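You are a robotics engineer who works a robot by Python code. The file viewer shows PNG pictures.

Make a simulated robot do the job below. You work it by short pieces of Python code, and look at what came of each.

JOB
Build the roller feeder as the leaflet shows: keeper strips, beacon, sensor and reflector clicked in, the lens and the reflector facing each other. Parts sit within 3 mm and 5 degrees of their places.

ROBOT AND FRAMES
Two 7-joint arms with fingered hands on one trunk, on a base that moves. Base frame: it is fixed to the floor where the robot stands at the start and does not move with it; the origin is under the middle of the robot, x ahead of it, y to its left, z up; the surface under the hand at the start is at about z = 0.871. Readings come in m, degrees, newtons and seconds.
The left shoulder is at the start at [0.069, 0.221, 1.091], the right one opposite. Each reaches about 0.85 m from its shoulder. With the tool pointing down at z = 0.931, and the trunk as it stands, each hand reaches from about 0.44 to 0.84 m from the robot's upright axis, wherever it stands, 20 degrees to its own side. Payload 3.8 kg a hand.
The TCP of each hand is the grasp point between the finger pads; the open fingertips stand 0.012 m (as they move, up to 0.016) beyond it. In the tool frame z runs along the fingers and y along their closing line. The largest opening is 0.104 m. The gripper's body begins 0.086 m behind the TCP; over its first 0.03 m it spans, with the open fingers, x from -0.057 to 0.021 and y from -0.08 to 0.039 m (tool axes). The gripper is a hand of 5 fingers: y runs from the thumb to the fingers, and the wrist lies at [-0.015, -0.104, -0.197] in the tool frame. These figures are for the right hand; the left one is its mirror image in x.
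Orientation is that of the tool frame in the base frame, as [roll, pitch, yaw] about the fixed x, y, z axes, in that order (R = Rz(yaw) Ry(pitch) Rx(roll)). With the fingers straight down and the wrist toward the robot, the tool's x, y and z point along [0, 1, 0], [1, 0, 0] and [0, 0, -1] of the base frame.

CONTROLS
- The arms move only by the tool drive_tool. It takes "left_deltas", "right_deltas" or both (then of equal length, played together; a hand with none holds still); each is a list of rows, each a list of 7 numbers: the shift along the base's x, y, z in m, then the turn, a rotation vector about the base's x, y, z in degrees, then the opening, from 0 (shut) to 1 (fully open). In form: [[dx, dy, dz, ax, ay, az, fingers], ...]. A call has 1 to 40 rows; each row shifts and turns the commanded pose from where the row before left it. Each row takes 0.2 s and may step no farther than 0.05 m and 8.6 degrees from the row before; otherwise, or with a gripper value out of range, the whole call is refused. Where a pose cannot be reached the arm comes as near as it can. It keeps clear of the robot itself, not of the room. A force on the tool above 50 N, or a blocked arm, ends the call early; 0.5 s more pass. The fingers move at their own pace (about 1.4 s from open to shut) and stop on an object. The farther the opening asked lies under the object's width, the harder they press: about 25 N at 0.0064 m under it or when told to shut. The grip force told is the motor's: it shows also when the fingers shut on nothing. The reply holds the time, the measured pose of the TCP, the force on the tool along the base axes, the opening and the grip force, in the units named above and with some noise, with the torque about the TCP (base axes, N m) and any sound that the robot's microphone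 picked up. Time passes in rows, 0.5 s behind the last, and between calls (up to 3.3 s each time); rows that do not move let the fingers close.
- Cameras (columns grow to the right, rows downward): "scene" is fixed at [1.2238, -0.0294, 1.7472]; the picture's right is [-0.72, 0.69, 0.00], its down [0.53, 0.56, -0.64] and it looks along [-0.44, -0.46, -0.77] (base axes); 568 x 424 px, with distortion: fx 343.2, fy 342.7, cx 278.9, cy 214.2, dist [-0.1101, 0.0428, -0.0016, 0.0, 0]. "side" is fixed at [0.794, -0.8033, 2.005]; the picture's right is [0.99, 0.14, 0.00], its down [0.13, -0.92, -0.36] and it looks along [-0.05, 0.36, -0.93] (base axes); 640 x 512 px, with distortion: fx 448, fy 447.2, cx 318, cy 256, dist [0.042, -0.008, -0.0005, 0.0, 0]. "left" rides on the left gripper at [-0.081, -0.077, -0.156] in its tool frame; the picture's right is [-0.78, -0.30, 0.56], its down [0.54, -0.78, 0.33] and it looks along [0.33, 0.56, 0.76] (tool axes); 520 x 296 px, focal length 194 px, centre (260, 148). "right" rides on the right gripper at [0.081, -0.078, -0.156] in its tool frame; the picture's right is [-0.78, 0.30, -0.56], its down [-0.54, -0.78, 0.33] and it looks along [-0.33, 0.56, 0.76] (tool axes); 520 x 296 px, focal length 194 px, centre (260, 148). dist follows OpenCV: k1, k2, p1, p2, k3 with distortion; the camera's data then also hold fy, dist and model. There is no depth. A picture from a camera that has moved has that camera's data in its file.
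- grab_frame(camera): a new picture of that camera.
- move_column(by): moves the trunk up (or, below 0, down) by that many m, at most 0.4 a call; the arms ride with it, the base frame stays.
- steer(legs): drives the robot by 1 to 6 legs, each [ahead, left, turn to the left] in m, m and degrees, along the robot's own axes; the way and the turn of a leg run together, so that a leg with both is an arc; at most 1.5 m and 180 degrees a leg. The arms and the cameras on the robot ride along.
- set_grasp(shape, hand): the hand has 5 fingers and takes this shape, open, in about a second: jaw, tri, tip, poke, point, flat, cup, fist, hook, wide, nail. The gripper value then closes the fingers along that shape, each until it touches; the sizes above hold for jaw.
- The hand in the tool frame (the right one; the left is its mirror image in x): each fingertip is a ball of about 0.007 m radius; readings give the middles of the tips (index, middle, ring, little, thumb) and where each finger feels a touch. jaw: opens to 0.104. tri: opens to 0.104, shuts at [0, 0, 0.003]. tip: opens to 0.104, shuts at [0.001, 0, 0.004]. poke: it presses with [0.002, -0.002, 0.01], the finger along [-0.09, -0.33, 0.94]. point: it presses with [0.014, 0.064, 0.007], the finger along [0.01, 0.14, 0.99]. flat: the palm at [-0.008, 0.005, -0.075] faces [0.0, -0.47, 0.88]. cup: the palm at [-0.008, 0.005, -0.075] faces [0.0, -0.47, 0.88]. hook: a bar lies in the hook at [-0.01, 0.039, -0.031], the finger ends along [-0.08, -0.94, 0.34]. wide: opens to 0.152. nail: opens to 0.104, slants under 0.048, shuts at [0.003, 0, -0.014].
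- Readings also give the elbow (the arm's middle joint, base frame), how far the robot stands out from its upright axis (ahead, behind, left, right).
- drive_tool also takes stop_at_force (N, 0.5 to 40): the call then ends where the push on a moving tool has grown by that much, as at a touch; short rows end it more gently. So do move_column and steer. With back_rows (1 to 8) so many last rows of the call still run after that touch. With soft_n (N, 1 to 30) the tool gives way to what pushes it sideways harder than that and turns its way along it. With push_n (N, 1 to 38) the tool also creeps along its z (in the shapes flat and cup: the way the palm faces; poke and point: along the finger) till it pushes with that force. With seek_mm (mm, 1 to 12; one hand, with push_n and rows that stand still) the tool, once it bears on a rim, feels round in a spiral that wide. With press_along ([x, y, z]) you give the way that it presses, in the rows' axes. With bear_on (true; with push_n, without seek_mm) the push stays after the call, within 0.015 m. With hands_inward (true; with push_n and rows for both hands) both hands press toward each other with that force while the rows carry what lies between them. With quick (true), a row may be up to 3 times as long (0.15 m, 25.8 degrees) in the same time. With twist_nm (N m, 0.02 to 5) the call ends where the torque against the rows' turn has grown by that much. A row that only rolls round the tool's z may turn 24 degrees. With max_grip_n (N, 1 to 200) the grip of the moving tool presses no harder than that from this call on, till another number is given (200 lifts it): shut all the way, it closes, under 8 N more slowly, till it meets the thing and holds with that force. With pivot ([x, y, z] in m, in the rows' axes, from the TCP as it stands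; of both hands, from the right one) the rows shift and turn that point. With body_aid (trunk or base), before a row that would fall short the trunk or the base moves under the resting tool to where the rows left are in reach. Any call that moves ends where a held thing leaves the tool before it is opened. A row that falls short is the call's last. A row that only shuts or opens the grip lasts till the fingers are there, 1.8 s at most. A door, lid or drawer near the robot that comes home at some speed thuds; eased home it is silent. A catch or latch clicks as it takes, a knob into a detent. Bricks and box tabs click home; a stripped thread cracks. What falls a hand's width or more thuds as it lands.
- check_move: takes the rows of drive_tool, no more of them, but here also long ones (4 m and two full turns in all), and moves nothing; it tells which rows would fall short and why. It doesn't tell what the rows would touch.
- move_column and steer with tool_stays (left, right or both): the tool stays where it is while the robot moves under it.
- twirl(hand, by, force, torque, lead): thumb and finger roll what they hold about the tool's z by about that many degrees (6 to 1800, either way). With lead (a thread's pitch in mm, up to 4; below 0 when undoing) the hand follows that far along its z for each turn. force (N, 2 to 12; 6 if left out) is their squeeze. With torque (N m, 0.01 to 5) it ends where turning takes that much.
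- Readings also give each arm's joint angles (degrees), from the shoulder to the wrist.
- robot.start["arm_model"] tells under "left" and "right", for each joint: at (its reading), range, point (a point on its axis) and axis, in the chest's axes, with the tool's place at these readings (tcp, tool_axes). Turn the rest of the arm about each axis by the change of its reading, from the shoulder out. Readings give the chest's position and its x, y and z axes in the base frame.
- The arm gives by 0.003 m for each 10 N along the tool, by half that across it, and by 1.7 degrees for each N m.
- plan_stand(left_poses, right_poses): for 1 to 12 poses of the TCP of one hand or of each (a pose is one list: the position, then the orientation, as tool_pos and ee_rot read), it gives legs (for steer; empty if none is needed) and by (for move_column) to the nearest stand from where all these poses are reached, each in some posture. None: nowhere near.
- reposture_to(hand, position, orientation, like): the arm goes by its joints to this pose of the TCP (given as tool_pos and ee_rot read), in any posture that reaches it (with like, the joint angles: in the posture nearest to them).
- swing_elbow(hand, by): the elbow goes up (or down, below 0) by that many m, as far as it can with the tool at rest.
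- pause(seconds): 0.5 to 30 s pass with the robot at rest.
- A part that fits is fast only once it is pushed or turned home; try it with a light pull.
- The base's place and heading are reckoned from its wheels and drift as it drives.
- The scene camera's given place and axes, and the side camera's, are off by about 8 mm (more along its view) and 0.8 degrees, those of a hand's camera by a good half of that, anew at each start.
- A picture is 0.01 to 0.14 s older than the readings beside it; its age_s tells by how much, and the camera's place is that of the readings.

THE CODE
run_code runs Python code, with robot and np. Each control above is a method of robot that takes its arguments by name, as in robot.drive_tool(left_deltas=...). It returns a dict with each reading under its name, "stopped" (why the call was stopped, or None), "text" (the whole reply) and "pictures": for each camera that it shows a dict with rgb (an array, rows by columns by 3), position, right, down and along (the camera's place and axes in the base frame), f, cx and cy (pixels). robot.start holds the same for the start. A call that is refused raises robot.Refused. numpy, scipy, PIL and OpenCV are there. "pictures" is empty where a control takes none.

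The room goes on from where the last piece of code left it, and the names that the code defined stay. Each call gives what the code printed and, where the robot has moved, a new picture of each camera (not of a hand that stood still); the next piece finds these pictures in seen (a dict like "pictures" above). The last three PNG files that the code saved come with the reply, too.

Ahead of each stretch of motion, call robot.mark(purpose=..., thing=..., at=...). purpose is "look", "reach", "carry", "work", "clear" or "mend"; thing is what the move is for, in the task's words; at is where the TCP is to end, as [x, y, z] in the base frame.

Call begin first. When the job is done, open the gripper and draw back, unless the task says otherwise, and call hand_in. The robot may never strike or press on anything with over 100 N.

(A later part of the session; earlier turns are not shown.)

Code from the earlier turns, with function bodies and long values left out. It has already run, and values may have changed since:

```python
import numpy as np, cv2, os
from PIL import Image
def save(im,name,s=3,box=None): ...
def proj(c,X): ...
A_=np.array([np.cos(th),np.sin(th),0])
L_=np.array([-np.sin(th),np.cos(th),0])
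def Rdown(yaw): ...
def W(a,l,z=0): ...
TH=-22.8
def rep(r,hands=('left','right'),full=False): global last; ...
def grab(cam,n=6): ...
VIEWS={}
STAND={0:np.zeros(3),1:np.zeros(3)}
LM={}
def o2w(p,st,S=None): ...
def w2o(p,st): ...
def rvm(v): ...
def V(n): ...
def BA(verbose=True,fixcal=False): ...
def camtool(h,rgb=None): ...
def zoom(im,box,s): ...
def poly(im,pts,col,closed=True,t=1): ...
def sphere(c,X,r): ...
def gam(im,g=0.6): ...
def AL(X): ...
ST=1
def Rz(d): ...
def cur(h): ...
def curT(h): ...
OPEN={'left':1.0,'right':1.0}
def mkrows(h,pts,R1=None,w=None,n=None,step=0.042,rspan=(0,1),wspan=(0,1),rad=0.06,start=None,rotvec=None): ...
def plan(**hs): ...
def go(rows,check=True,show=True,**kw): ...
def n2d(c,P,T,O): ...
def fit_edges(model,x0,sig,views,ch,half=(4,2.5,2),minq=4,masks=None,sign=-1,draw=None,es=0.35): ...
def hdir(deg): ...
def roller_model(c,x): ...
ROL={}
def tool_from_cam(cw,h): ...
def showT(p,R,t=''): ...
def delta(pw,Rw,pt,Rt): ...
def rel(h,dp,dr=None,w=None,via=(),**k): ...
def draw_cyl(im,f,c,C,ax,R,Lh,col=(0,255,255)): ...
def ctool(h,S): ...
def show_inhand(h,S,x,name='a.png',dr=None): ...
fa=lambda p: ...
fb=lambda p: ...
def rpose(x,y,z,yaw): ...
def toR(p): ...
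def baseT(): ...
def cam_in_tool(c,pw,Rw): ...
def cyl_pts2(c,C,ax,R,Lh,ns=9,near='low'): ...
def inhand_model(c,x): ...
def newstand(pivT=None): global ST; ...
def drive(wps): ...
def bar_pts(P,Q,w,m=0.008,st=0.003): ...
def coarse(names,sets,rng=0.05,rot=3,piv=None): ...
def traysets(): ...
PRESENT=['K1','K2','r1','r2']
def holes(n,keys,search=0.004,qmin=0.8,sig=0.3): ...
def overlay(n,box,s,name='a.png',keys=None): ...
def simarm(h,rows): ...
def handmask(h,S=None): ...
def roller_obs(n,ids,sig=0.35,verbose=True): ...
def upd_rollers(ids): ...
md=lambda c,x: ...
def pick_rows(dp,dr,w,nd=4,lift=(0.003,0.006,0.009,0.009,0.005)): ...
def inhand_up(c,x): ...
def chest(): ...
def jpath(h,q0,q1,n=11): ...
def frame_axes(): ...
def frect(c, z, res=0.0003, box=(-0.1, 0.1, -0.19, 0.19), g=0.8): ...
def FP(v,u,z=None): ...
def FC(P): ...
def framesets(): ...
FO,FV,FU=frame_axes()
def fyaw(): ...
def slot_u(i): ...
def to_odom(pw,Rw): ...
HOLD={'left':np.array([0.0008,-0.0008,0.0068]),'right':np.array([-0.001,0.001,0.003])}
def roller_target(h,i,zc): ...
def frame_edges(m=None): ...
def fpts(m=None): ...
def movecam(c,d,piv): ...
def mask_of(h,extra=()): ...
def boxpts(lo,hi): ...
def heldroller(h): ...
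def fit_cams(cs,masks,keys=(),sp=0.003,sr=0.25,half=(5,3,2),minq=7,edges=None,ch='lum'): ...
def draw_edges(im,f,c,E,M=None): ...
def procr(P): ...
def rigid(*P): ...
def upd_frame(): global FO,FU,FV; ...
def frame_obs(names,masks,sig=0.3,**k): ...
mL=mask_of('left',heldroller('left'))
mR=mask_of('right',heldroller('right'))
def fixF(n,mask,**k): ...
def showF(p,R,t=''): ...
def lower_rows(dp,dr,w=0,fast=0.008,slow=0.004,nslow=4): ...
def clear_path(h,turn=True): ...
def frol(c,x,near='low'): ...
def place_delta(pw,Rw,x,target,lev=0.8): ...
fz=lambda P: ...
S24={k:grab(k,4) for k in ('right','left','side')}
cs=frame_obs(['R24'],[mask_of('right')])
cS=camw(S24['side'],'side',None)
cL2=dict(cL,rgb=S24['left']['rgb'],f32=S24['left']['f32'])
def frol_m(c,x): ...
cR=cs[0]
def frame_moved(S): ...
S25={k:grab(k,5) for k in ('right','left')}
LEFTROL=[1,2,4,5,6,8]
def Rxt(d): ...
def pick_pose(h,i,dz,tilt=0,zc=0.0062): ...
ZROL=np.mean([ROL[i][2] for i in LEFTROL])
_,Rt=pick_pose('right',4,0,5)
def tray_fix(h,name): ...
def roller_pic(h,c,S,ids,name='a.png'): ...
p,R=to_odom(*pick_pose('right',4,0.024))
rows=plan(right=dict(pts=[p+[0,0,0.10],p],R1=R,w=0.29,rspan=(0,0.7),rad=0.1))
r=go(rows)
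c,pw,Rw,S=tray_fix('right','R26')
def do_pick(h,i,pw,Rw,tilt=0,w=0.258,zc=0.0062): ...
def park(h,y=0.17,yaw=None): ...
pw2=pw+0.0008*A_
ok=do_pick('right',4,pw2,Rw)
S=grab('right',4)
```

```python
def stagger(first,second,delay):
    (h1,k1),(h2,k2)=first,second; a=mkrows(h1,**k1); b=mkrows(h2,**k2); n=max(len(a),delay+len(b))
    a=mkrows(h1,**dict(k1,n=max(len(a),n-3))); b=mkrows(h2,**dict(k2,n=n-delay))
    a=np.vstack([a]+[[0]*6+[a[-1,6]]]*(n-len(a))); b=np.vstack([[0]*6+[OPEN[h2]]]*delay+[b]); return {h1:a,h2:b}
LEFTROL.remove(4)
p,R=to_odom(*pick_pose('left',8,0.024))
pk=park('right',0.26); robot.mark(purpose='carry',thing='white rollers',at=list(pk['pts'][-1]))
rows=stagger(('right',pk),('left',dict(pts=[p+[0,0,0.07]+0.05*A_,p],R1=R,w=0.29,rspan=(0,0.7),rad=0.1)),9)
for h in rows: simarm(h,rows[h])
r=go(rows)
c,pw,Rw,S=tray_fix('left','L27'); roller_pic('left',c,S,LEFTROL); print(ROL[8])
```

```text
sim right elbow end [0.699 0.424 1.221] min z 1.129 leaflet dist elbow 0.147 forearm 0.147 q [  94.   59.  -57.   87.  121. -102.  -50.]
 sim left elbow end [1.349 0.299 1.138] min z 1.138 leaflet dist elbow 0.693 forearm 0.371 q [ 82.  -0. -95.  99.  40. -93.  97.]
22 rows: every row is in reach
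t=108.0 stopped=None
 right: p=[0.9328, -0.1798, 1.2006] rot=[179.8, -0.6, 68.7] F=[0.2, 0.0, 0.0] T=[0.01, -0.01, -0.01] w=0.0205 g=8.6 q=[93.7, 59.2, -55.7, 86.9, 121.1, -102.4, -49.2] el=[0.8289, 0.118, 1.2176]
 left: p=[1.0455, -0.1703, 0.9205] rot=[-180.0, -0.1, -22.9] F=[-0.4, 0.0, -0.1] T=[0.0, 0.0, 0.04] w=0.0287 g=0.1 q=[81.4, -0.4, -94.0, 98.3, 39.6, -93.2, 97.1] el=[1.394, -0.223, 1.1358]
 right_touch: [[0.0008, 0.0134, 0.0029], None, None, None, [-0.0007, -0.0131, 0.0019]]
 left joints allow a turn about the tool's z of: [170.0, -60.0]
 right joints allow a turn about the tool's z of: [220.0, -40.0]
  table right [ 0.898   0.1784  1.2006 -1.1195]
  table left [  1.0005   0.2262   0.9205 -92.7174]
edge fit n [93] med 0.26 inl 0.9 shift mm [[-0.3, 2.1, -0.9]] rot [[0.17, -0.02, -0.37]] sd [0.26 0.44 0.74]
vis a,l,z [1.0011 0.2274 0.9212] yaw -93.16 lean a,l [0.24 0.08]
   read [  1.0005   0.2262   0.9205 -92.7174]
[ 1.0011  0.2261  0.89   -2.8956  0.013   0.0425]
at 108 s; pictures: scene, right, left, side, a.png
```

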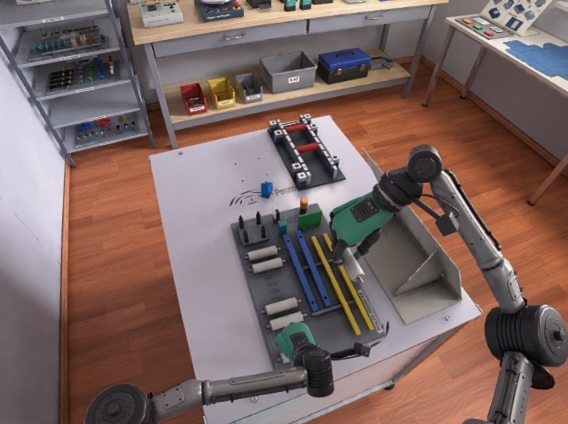

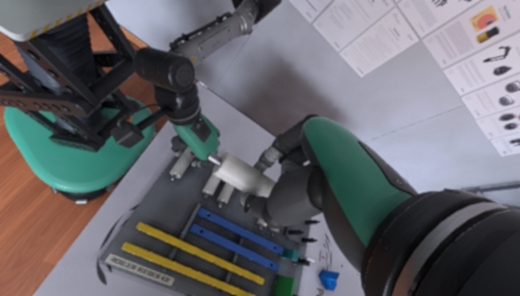

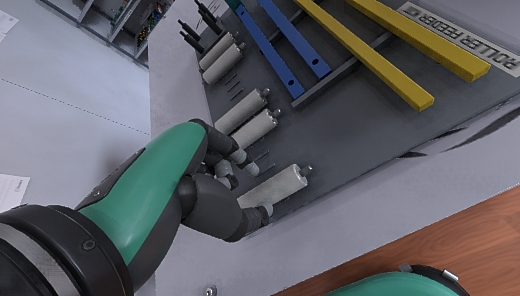

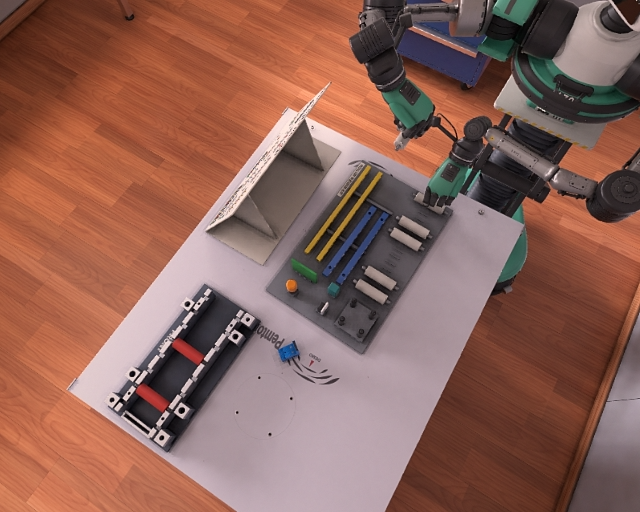

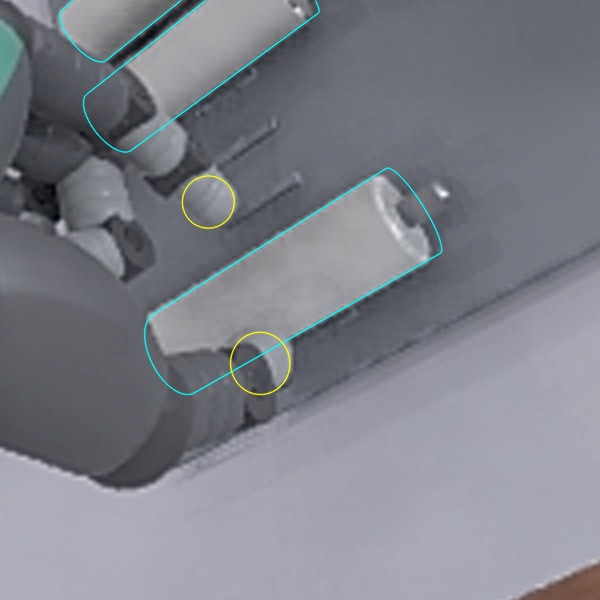

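```python
def circ3(C,r,n=12,inward=True,nrm=np.array([0,0,1.])):
    e1=np.cross(nrm,L_); e1/=np.linalg.norm(e1); e2=np.cross(nrm,e1); t=np.arange(n)*2*np.pi/n
    d=np.outer(np.cos(t),e1)+np.outer(np.sin(t),e2); return C+r*d,np.cross(nrm,d),(-d if inward else d)
def tray_fix(h,name,new=True):
    if new: VIEWS[name]=(grab(h,5),h,ST)
    S=VIEWS[name][0]; c=V(name); mk=handmask(h)
    L=[]
    for i in LEFTROL:
        C=W(ROL[i][0],ROL[i][1],ZROL); ax=hdir(ROL[i][3]); P,T,O=cyl_pts2(c,C,ax,0.0129,0.0423,near='up')
        keep=np.ones(len(P),bool); keep[18:]=(O[18:]@(c['position']-C))<0; L.append((P[keep],T[keep],O[keep]))
    for k in PRESENT:
        if k[0]=='r':
            d=LM[k+'b']-LM[k+'a']; n=np.cross(d,np.cross([0,0,1],d)); n/=np.linalg.norm(n)
            L+=[circ3(LM[k+e],0.0039,nrm=n) for e in 'ab']
    EE=tuple(np.vstack([l[k] for l in L]) for k in range(3))
    cs,_,M=fit_cams([c],[mk],sp=0.0015,sr=0.15,edges=lambda m:EE,half=(4,2.5,2),minq=4)
    pw,Rw=tool_from_cam(cs[0],h); showT(pw,Rw,'vis'); print('   read',curT(h)); return cs[0],pw,Rw,S
c,pw,Rw,S=tray_fix('left','L27',False); roller_pic('left',c,S,LEFTROL)
```

```text
edge fit n [106] med 0.22 inl 0.95 shift mm [[-1.8, 2.3, -0.7]] rot [[0.21, 0.17, 0.0]] sd [0.38 0.37 0.71]
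vis a,l,z [0.9993 0.2277 0.9212] yaw -92.79 lean a,l [0.05 0.05]
   read [  1.0005   0.2262   0.9205 -92.7174]
at 108 s; pictures: a.png
```

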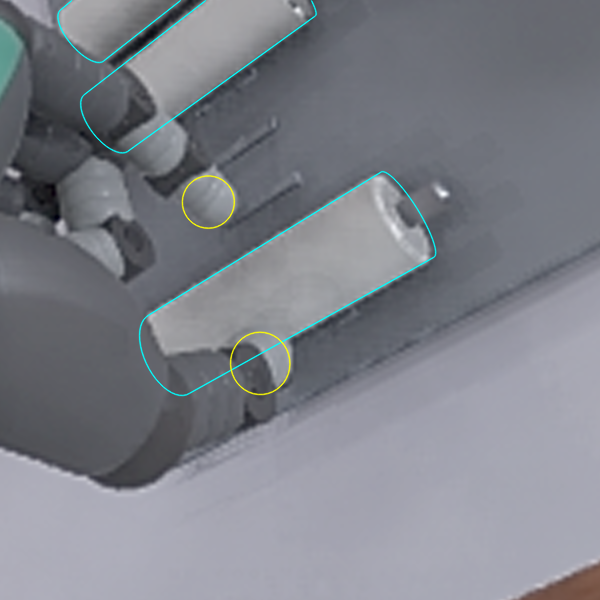

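```python
robot.mark(purpose='reach',thing='white roller',at=list(cur('left')[0]-[0,0,0.025]))
ok=do_pick('left',8,pw,Rw,w=0.29,zc=0.0065); print(ok)
if ok:
    LEFTROL.remove(8)
    pk=park('left'); pk['pts'][0]=pk['pts'][0]+0.03*A_; robot.mark(purpose='carry',thing='white rollers',at=list(pk['pts'][-1]))
    pk['pts'].insert(0,cur('left')[0]+[0,0,0.05])
    r=go(plan(left=pk))
```

```text
delta [ 0.0012 -0.0022 -0.0248] [-0.0271  0.0675 -0.1062]
t=110.7 stopped=None
 left: p=[1.0462, -0.1731, 0.8956] rot=[-180.0, 0.0, -22.9] F=[-1.0, -0.2, 0.7] T=[-0.03, -0.05, -0.01] w=0.021 g=9.1 q=[79.2, -0.2, -96.2, 96.9, 37.1, -90.9, 97.7] el=[1.3986, -0.22, 1.1247]
 left_mean force: [-0.13, 0.12, 0.1]
 left_touch: [[-0.001, 0.0113, 0.0042], None, None, None, [-0.0004, -0.0143, 0.0027]]
 right_mean force: [0.14, 0.24, -0.74]
 right_touch: [[0.0015, 0.0133, 0.0031], None, None, None, [0.0014, -0.0127, 0.0021]]
 left joints allow a turn about the tool's z of: [170.0, -60.0]
  table left [  1.0021   0.2238   0.8956 -92.7174]
[-0.0008, 0.016, 0.0039] [-0.0001, -0.0198, 0.0034]
True
19 rows: every row is in reach
t=115.0 stopped=None
 left: p=[1.3337, -0.3368, 1.2002] rot=[180.0, 0.3, -111.3] F=[-0.3, -0.2, -0.5] T=[-0.01, -0.03, 0.02] w=0.0209 g=8.7 q=[91.0, 50.8, -53.0, 92.3, 116.5, -97.4, -39.4] el=[1.6532, -0.2355, 1.2122]
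 left_touch: [[-0.0009, 0.0113, 0.0054], None, None, None, [-0.0004, -0.0154, 0.0043]]
 right_touch: [[0.0004, 0.0128, 0.003], None, None, None, [0.0003, -0.0129, 0.002]]
 left joints allow a turn about the tool's z of: [70.0, -220.0]
  table left [  1.3285   0.1693   1.2002 178.8826]
at 115 s; pictures: scene, left, side
```

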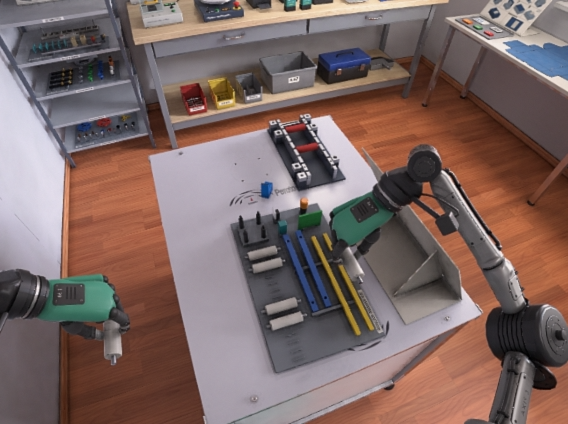

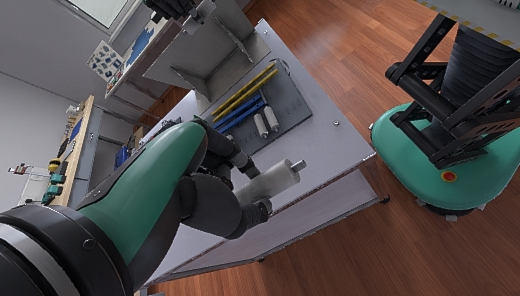

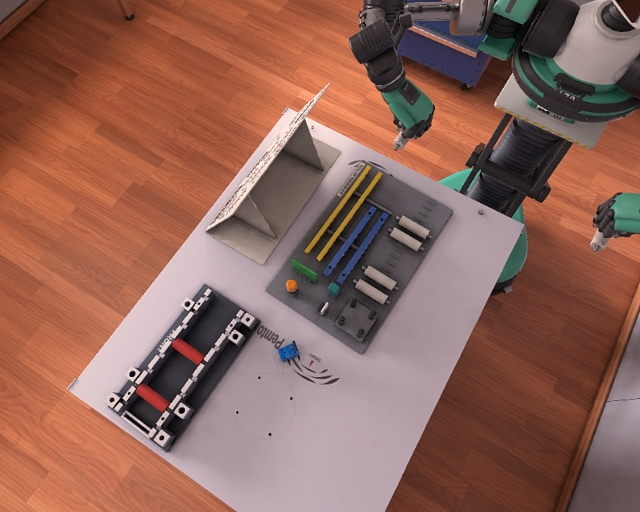

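```python
robot.mark(purpose='carry',thing='white rollers',at=list(w2o(W(0.595,-0.54,1.2),ST)))
r=drive([(0.2,0.65,-36),(0.13,-0.525,-2)])
NV=28
def locate_F(masks):
    global NV
    NV+=1; ns=[f'L{NV}',f'R{NV}']
    for n,h in zip(ns,('left','right')): VIEWS[n]=(grab(h,5),h,ST)
    coarse(ns,framesets(),rng=0.05,rot=4.5); cs=frame_obs(ns,masks); BA(False); upd_frame(); print('base',baseT(),'stand',STAND[ST]); return ns
ns=locate_F([mL,mR])
ims=[]
for n,b in zip(ns,((230,100,390,296),(130,70,290,266))):
    im,f=zoom(gam(VIEWS[n][0]['rgb'],0.7),b,4); draw_edges(im,f,V(n),frame_edges()); ims.append(im)
Image.fromarray(np.hstack(ims)).save('a.png')
```

```text
legs [[-0.475, -0.886, 54.917], [0.321, -1.151, 34.0]] clear 0.052
t=127.5 stopped=None
 left_touch: [[-0.001, 0.0122, 0.005], None, None, None, [-0.0008, -0.014, 0.0035]]
 right_touch: [[0.0, 0.0131, 0.0026], None, None, None, [-0.0004, -0.0126, 0.0026]]
 cut short: leg 1
base [ 0.1023 -0.5531 -1.1174]
coarse shift [-0.0105 -0.006   1.35  ]
edge fit n [202, 169] med 0.22 inl 0.98 shift mm [[0.3, 0.4, -0.7], [-0.0, -0.2, -0.2]] rot [[0.13, -0.04, 0.05], [0.07, 0.03, -0.2]] sd [0.83 0.97 0.88]
base [ 0.1087 -0.5292 -2.5032] stand [-0.0523  0.0298 -0.0699]
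at 128 s; pictures: scene, right, left, side, a.png
```

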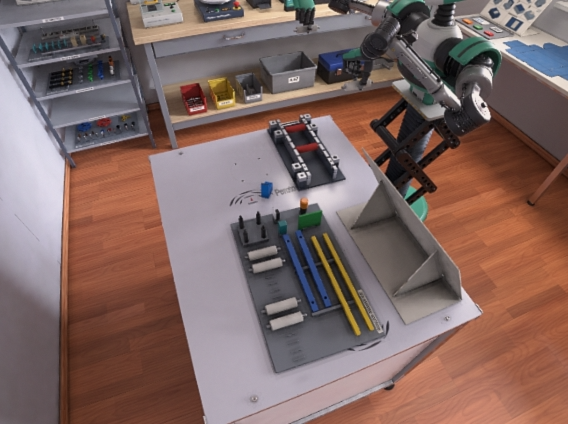

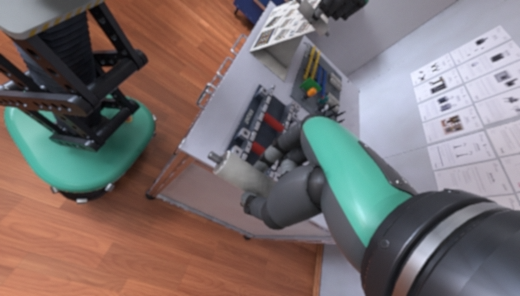

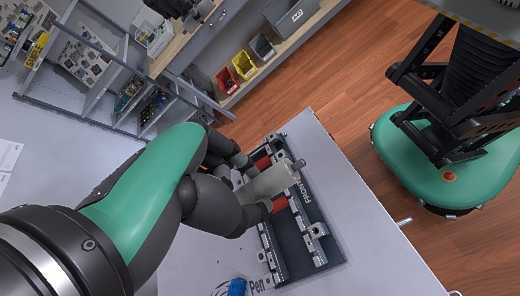

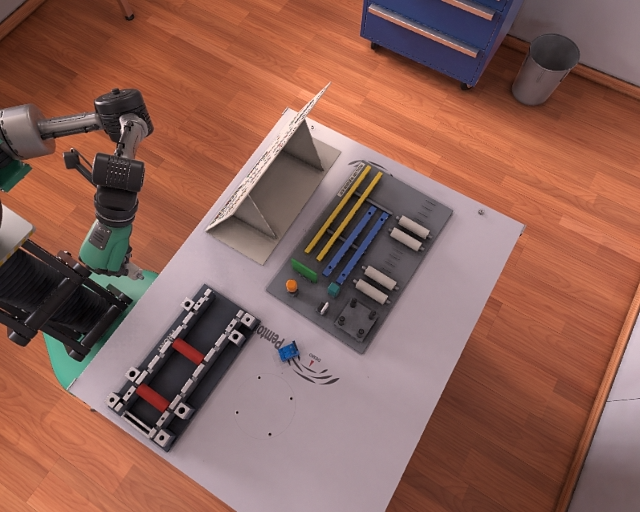

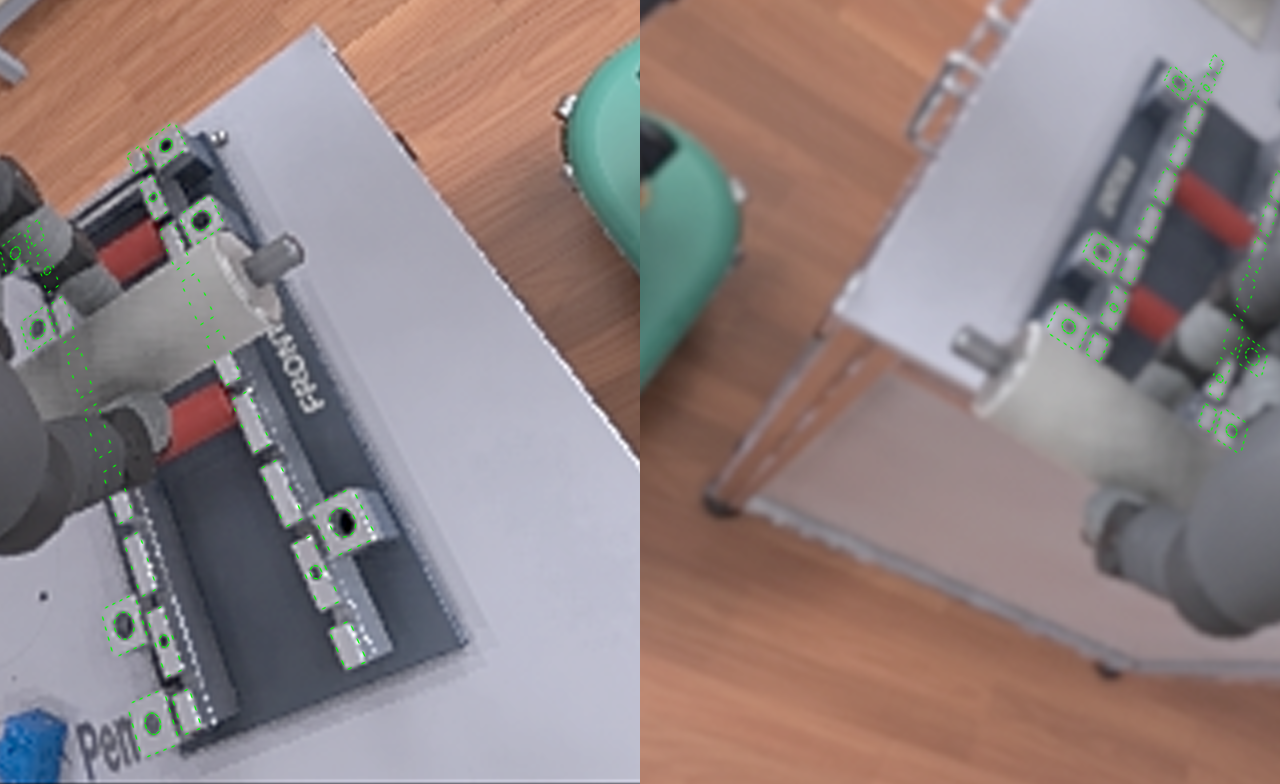

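```python
def roller_target(h,i,zc,tilt=0):
    R=Rdown(fyaw()+(-90 if h=='left' else 90))@Rxt(-tilt); return FP(0,slot_u(i),zc)-R@HOLD[h],R
HOLD={'left':np.array([0,-0.001,0.006]),'right':np.array([-0.0015,0.0,0.003])}
def inhand_m(c,x):
    P,T,O=inhand_up(c,x); return P[:30],T[:30],O[:30]
def hover_fix(h,other=None):
    global NV
    NV+=1; n=h[0].upper()+str(NV); S=grab(h,6); VIEWS[n]=(S,h,ST)
    c,pw,Rw=fixF(n,mL if h=='left' else mR); ct=ctool(h,S)
    fm=lambda uv:np.abs(uv[:,0]-259.5)>4 if False else (uv[:,0]>258 if h=='left' else uv[:,0]<262)|(uv[:,1]<186)
    x,sd,q=fit_edges(inhand_m,[*HOLD[h],0,0],[1e-5,.002,.0012,3,2],[ct],'lum',minq=6,masks=[fm]); print('in hand',x,sd,q)
    im,f=zoom(gam(S['rgb'],0.7),(235,135,325,225) if h=='left' else (195,135,285,225),8)
    ax=np.array([1,np.tan(np.radians(x[3])),np.tan(np.radians(x[4]))]); ax/=np.linalg.norm(ax); s=-1 if h=='left' else 1
    draw_cyl(im,f,ct,x[:3],ax,0.0129,0.0423); t=np.linspace(0,2*np.pi,40); e1=np.cross(ax,[0,0,1]); e2=np.cross(ax,e1)
    for L,R in ((0.0423,0.0129),(0.0423,0.004),(0.054,0.004)): poly(im,f(proj(ct,x[:3]+s*L*ax+R*(np.outer(np.cos(t),e1)+np.outer(np.sin(t),e2)))),(255,255,0))
    Image.fromarray(im).save('a.png'); return c,pw,Rw,x
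def rol_in_frame(pw,Rw,x):
    ax=Rw@np.array([1,np.tan(np.radians(x[3])),np.tan(np.radians(x[4]))]); ax*=np.sign(ax@FV)
    return np.r_[FC(pw+Rw@x[:3])-[0,0,FO[2]],np.degrees(np.arctan2(ax@FU,ax@FV)),np.degrees(np.arctan2(ax[2],ax@FV))]
p,R=to_odom(*roller_target('left',3,FO[2]+0.022,5))
robot.mark(purpose='carry',thing='white roller',at=list(p-[0,0,0.033]))
rows=plan(left=dict(pts=[p+[0,0,0.08],p],R1=R,rspan=(0,0.7),rad=0.1)); simarm('left',rows['left'])
r=go(rows)
c,pw,Rw,x=hover_fix('left'); print(rol_in_frame(pw,Rw,x))
```

```text
sim left elbow end [ 0.396 -0.172  1.126] min z 1.126 leaflet dist elbow 0.224 forearm 0.103 q [ 72.  36. -62.  64. 106. -79. -69.]
9 rows: every row is in reach
t=129.9 stopped=None
 left: p=[0.5189, -0.6624, 0.9554] rot=[175.0, 0.3, -20.6] F=[-0.2, -0.5, -0.3] T=[-0.02, -0.01, -0.01] w=0.0202 g=8.9 q=[71.8, 35.7, -60.9, 64.1, 105.6, -78.9, -68.9] el=[0.3208, -0.3495, 1.1265]
 left_touch: [[-0.0006, 0.0119, 0.005], None, None, None, [-0.0003, -0.0143, 0.0035]]
 right_touch: [[0.0003, 0.0134, 0.0034], None, None, None, [0.0004, -0.0126, 0.0032]]
 left joints allow a turn about the tool's z of: [40.0, -220.0]
  table left [  0.6855  -0.4074   0.9554 -91.777 ]
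edge fit n [232] med 0.19 inl 0.99 shift mm [[-0.8, -0.7, -1.6]] rot [[0.03, -0.1, 0.12]] sd [0.09 0.09 0.19]
tool v,u,z-top [-1.4 60.4 27. ] yaw -89.74 lean v,u [-0.05 -4.87]
in hand [ 0.     -0.0017  0.0039  1.1679  0.9688] [0.     0.0007 0.0013 1.0359 1.9064] (0.14, 17)
[-0.0014  0.0618  0.023  -0.9882 -0.943 ]
at 130 s; pictures: scene, left, side, a.png
```

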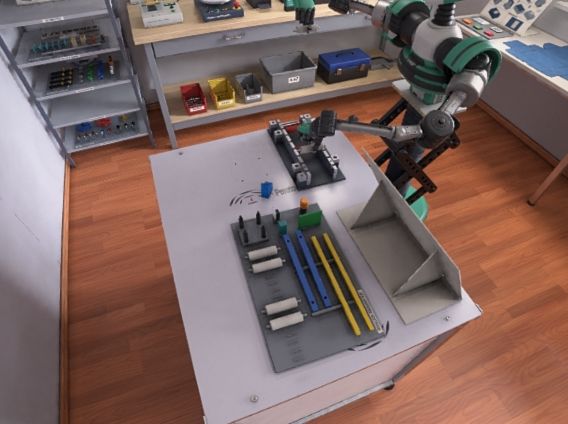

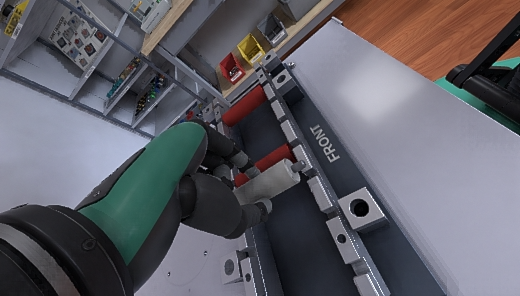

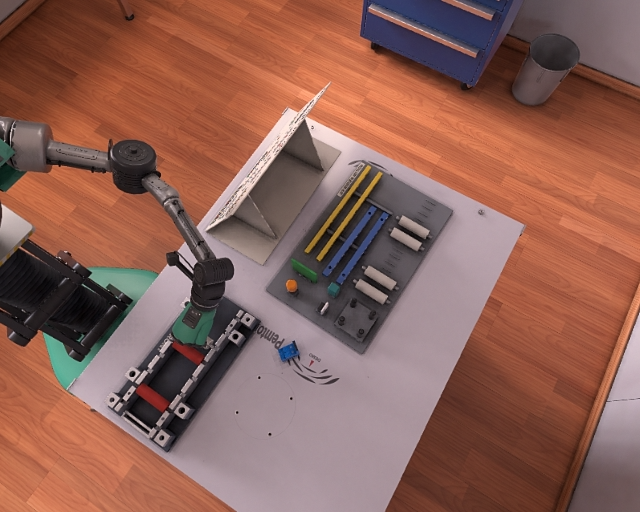

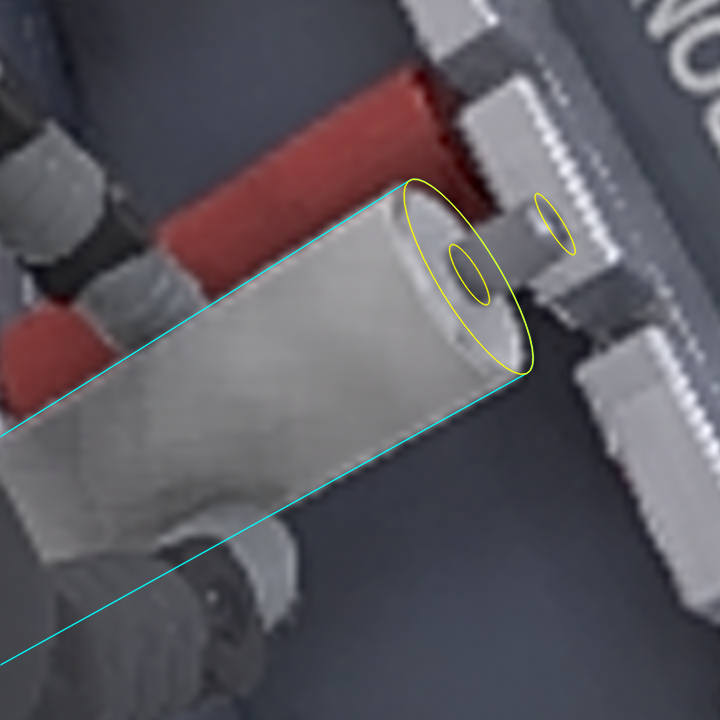

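```python
def seat(h,i,pw,Rw,x,zt=-0.0108,lev=0.5):
    xf=rol_in_frame(pw,Rw,x); dp,dr=place_delta(pw,Rw,xf,FP(0,slot_u(i),FO[2]+zt),lev); print('delta',dp,dr)
    r=go({h:lower_rows(dp,dr)},check=False,stop_at_force=3.5)
    global NV
    NV+=1; n=h[0].upper()+str(NV); S=grab(h,4); VIEWS[n]=(S,h,ST); c,pw2,Rw2=fixF(n,mL if h=='left' else mR)
    fm=lambda uv:(uv[:,0]>258 if h=='left' else uv[:,0]<262)|(uv[:,1]<186)
    x2,sd,q=fit_edges(inhand_m,x,[1e-5,.002,.002,3,3],[ctool(h,S)],'lum',minq=6,masks=[fm]); print('in hand change',x2-x,q,'roller',rol_in_frame(pw2,Rw2,x2))
    save(gam(S['rgb'],0.6),'a.png',4,(200,120,350,250) if h=='left' else (170,120,320,250))
    return rol_in_frame(pw2,Rw2,x2)
x[0]=0.0006; x[2]=0.005; x[1]=-0.0012
seat('left',3,pw,Rw,x)
```

```text
delta [ 0.0014  0.0014 -0.0327] [-0.1693 -0.4401  0.4941]
t=132.1 stopped=None
 left: p=[0.5213, -0.6619, 0.9228] rot=[175.0, -0.2, -20.2] F=[0.7, 0.1, -0.8] T=[0.01, 0.02, -0.01] w=0.0202 g=9.6 q=[68.8, 35.1, -60.7, 62.5, 104.6, -76.4, -71.7] el=[0.3167, -0.3483, 1.1109]
 left_touch: [[-0.0012, 0.0115, 0.0053], None, None, None, [-0.0001, -0.0143, 0.0044]]
 right_touch: [[0.0012, 0.012, 0.0031], None, None, None, [0.0, -0.0128, 0.0025]]
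 left joints allow a turn about the tool's z of: [40.0, -220.0]
  table left [  0.6876  -0.4062   0.9228 -91.4207]
edge fit n [245] med 0.19 inl 0.99 shift mm [[-1.5, -0.3, 0.6]] rot [[-0.03, -0.08, -0.09]] sd [0.07 0.11 0.16]
tool v,u,z-top [-0.4 62.3 -5.1] yaw -89.57 lean v,u [ 0.37 -5.03]
in hand change [ 0.     -0.0006 -0.0011 -0.508   0.5805] (0.14, 17) roller [ 0.0003  0.0637 -0.0092 -0.3366 -1.1499]
at 132 s; pictures: scene, left, side, a.png
```

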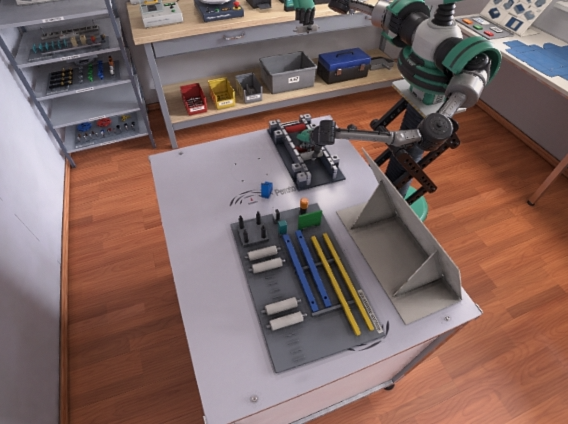

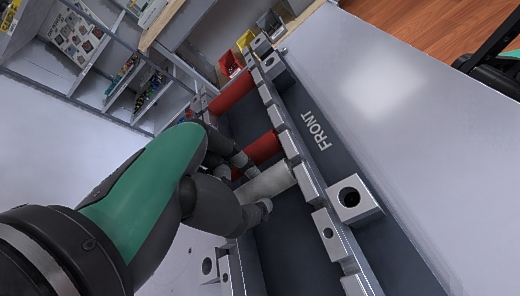

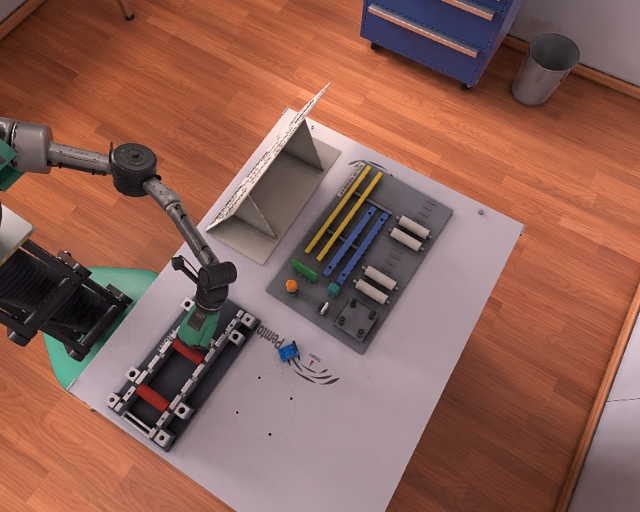

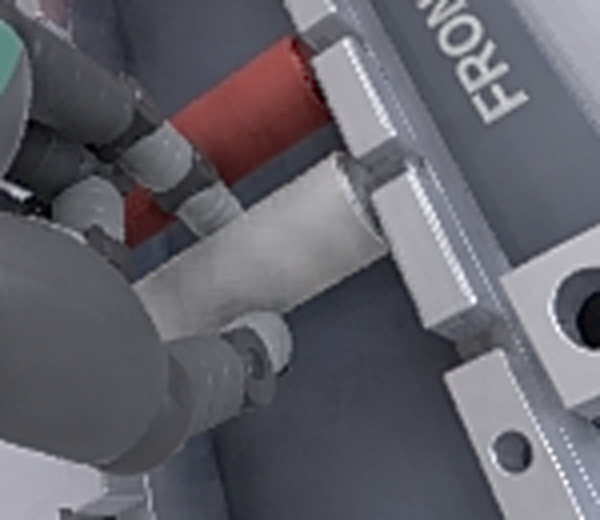

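```python
def release(h,w=0.27):
    robot.mark(purpose='clear',thing='white roller',at=list(cur(h)[0]+[0,0,0.03]))
    return go({h:[[0,0,0,0,0,0,w],[0,0,0.004,0,0,0,w],[0,0,0.010,0,0,0,w],[0,0,0.016,0,0,0,w]]},check=False,show=False)
def retreat(h,y=0.17,yaw=0,w=None):
    p0,_=cur(h); s=1 if h=='left' else -1; p,R=rpose(0.45,s*y,1.2,yaw)
    return dict(pts=[p0+[0,0,0.07],p],R1=R,rspan=(0.05,1),rad=0.07,w=w)
release('left')
p,R=to_odom(*roller_target('right',8,FO[2]+0.022,8))
robot.mark(purpose='carry',thing='white roller',at=list(p-[0,0,0.033]))
rows=plan(left=retreat('left'),right=dict(pts=[p+[0,0,0.09],p],R1=R,rspan=(0,0.7),rad=0.1)); simarm('left',rows['left'])
r=go(rows)
c,pw,Rw,x=hover_fix('right'); print(rol_in_frame(pw,Rw,x))
NV+=1; VIEWS[f'L{NV}']=(grab('left',5),'left',ST)
cL=fit_cams([V(f'L{NV}')],[mask_of('left',[proj(V(f'L{NV}'),pw+boxpts([-.06,-.06,-.02],[.06,.06,.2]))])])[0][0]
xf=rol_in_frame(pw,Rw,x); u=proj(cL,FP(-0.02,xf[1],FO[2]+xf[2]))[0]; b=(int(u[0])-30,int(u[1])-30,int(u[0])+30,int(u[1])+30)
im,f=zoom(gam(cL['rgb'],0.7),b,10); ax=FV+np.tan(np.radians(xf[3]))*FU+np.array([0,0,np.tan(np.radians(xf[4]))])
draw_cyl(im,f,cL,FP(xf[0],xf[1],FO[2]+xf[2]),ax,0.0129,0.0423); draw_cyl(im,f,cL,FP(xf[0],xf[1],FO[2]+xf[2]),ax,0.004,0.054,(255,255,0)); Image.fromarray(im).save('b.png')
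```

```text
t=134.0 stopped=None
 right_touch: [[0.0015, 0.0116, 0.0028], None, None, None, [0.0007, -0.0134, 0.002]]
 left joints allow a turn about the tool's z of: [40.0, -230.0]
 sim left elbow end [ 0.349 -0.096  1.235] min z 1.124 leaflet dist elbow 0.224 forearm 0.102 q [  98.   55.  -59.  120.   75. -101.   58.]
17 rows: every row is in reach
t=137.8 stopped=None
 left: p=[0.413, -0.5967, 1.1984] rot=[-179.9, 0.3, 68.5] F=[-0.1, -0.8, 0.8] T=[0.02, -0.02, -0.01] w=0.0266 g=0.1 q=[99.5, 55.7, -60.4, 119.5, 76.1, -100.1, 57.7] el=[0.2993, -0.2577, 1.2372]
 right: p=[0.4443, -0.8583, 0.9526] rot=[172.2, 0.1, 159.1] F=[-0.8, -0.4, -0.3] T=[0.0, -0.03, -0.03] w=0.023 g=8.7 q=[74.3, 28.5, -66.5, 64.1, 107.7, -71.6, -64.5] el=[0.0874, -1.0156, 1.1213]
 right_touch: [[0.0011, 0.0122, 0.0022], None, None, None, [0.0004, -0.0129, 0.0018]]
 left joints allow a turn about the tool's z of: [160.0, -130.0]
 right joints allow a turn about the tool's z of: [210.0, -40.0]
  table left [ 0.5641 -0.3794  1.1984 -2.7037]
  table right [ 0.678  -0.6169  0.9526 87.9105]
edge fit n [191] med 0.23 inl 0.98 shift mm [[-1.5, -1.0, -0.4]] rot [[0.07, 0.01, -0.07]] sd [0.21 0.28 0.58]
tool v,u,z-top [  -2.6 -149.3   24.9] yaw 89.95 lean v,u [0.2  7.86]
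in hand [-0.0015 -0.0012  0.0002 -1.886  -2.5378] [0.     0.0008 0.0016 1.4246 2.7072] (0.24, 19)
[-0.0011 -0.1504  0.0245  2.1438 -2.0675]
edge fit n [239] med 0.15 inl 0.97 shift mm [[-1.8, -1.5, -1.1]] rot [[-0.01, 0.04, 0.15]] sd [0.83 1.01 0.56]
at 138 s; pictures: scene, right, left, side, a.png, b.png
```

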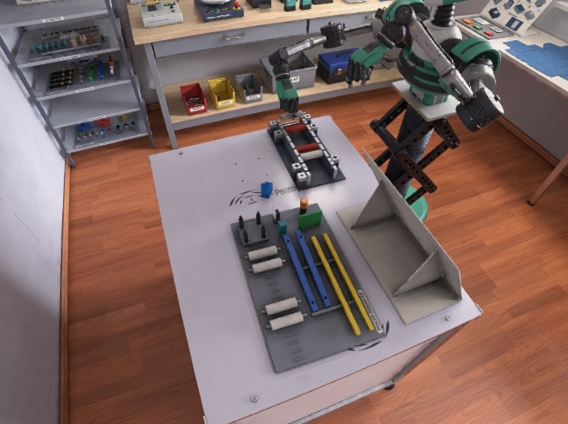

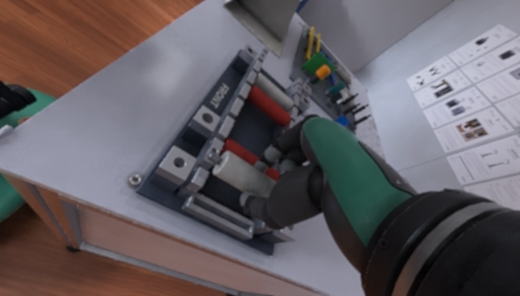

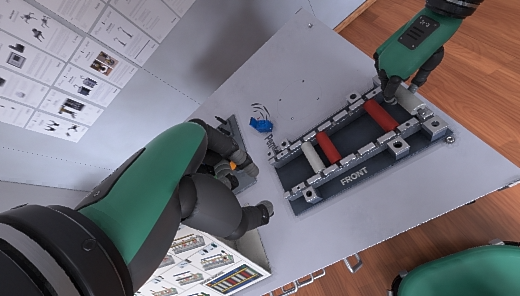

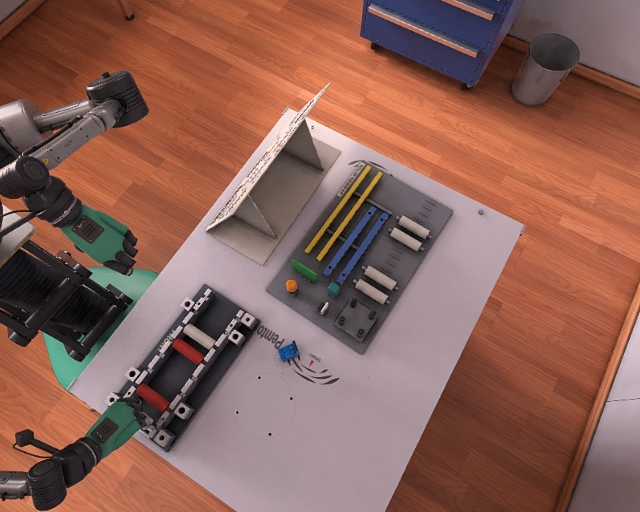

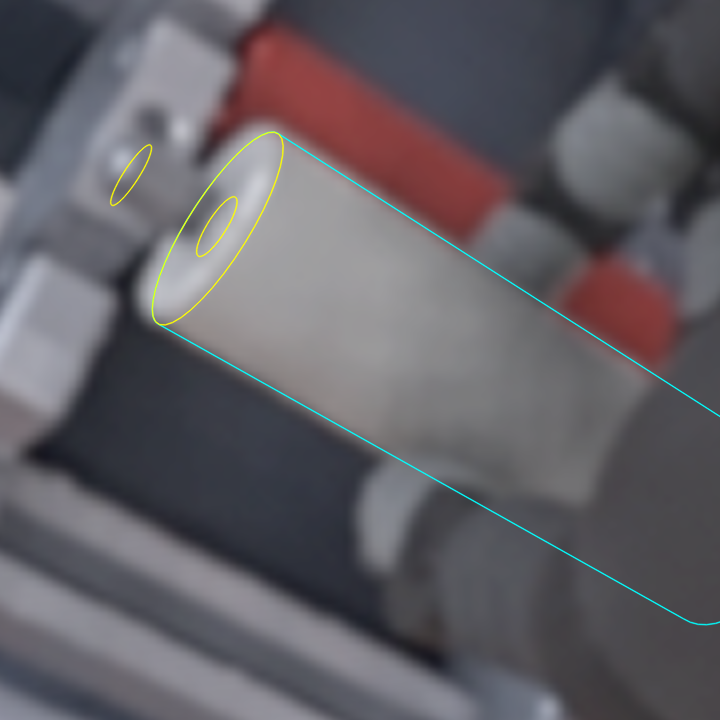

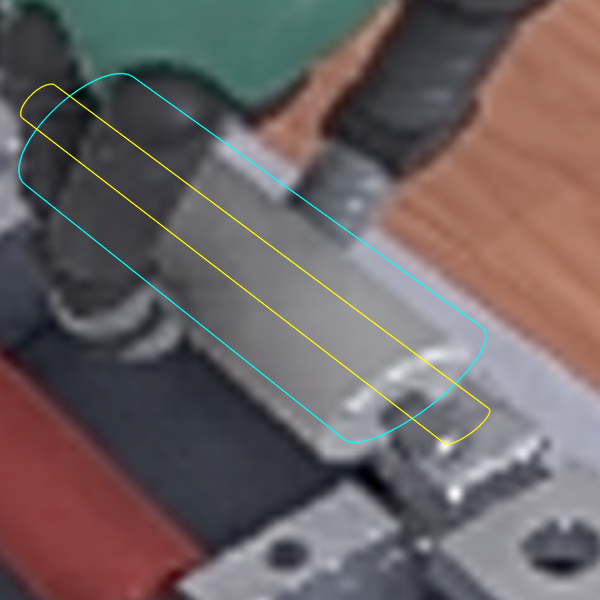

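```python
def two_view(h,c,pw,Rw,cO,x0,show=True):
    ct=ctool(h,c); co=cam_in_tool(cO,pw,Rw)
    def md(cc,x):
        ax=np.array([1,np.tan(np.radians(x[3])),np.tan(np.radians(x[4]))]); P,T,O=cyl_pts2(cc,np.array(x[:3]),ax,0.0129+(x[5] if cc is ct else 0),0.0423,ns=15); return P[:30],T[:30],O[:30]
    fm=lambda uv:(uv[:,0]>258 if h=='left' else uv[:,0]<262)|(uv[:,1]<186)
    x,sd,q=fit_edges(md,np.r_[x0[:5],0.0002],[1e-5,.002,.002,2,2,0.0003],[ct,co],'lum',minq=9,masks=[fm,None],half=(3,2,1.5)); print('two view',x,sd,q)
    ax=np.array([1,np.tan(np.radians(x[3])),np.tan(np.radians(x[4]))]); s=-1 if h=='left' else 1; ims=[]
    for cc,hw in ((ct,45),(co,27)):
        u=proj(cc,x[:3]+[s*0.022,0,0])[0].astype(int); im,f=zoom(gam(cc['rgb'],0.7),(u[0]-hw,u[1]-hw,u[0]+hw,u[1]+hw),270/hw)
        draw_cyl(im,f,cc,x[:3],ax,0.0129,0.0423); draw_cyl(im,f,cc,x[:3],ax,0.004,0.054,(255,255,0)); ims.append(im)
    Image.fromarray(np.hstack(ims)).save('a.png'); return x[:5]
x=two_view('right',c,pw,Rw,cL,[0,0.0005,0.004,0,0]); print(rol_in_frame(pw,Rw,x))
```

```text
two view [-0.     -0.      0.0031  0.0673  0.1328  0.0005] [0.     0.0002 0.0004 0.5473 0.9604 0.0001] (0.13, 25)
[-0.0025 -0.1489  0.0218 -0.1569  0.3103]
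at 138 s; pictures: a.png
```

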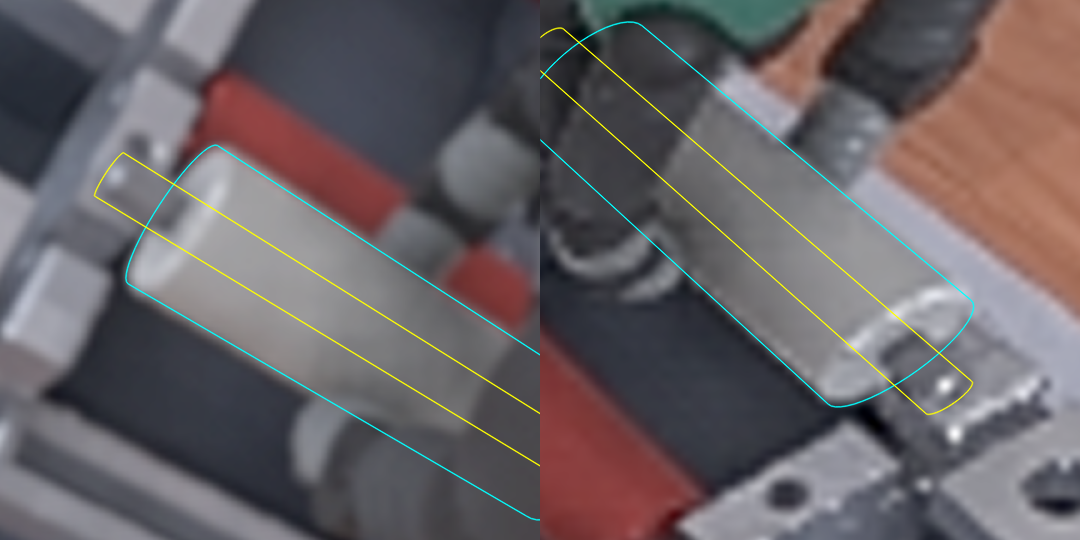

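```python
x[0]=-0.0004
seat('right',8,pw,Rw,x)
```

```text
delta [ 0.0027  0.001  -0.0326] [0.0552 0.145  0.0784]
t=139.8 stopped=None
 right: p=[0.4462, -0.8565, 0.9204] rot=[172.2, 0.0, 159.1] F=[-0.1, 0.0, -1.0] T=[0.04, 0.02, -0.03] w=0.023 g=9.4 q=[71.9, 26.7, -67.4, 60.5, 107.5, -69.6, -68.1] el=[0.0842, -1.0061, 1.1146]
 right_touch: [[0.0016, 0.0111, 0.0035], None, None, None, [-0.0001, -0.0127, 0.0023]]
 right joints allow a turn about the tool's z of: [200.0, -30.0]
  table right [ 0.6792 -0.6146  0.9204 87.8968]
edge fit n [189] med 0.22 inl 0.98 shift mm [[-0.1, -2.4, -0.7]] rot [[0.01, -0.04, 0.03]] sd [0.21 0.33 0.49]
tool v,u,z-top [  -0.5 -147.    -7.2] yaw 89.97 lean v,u [0.19 7.89]
in hand change [-0.     -0.0015 -0.0031 -2.2036 -3.6604] (0.21, 19) roller [-0.0001 -0.1485 -0.0073  2.5469 -3.0157]
at 140 s; pictures: scene, right, side, a.png
```

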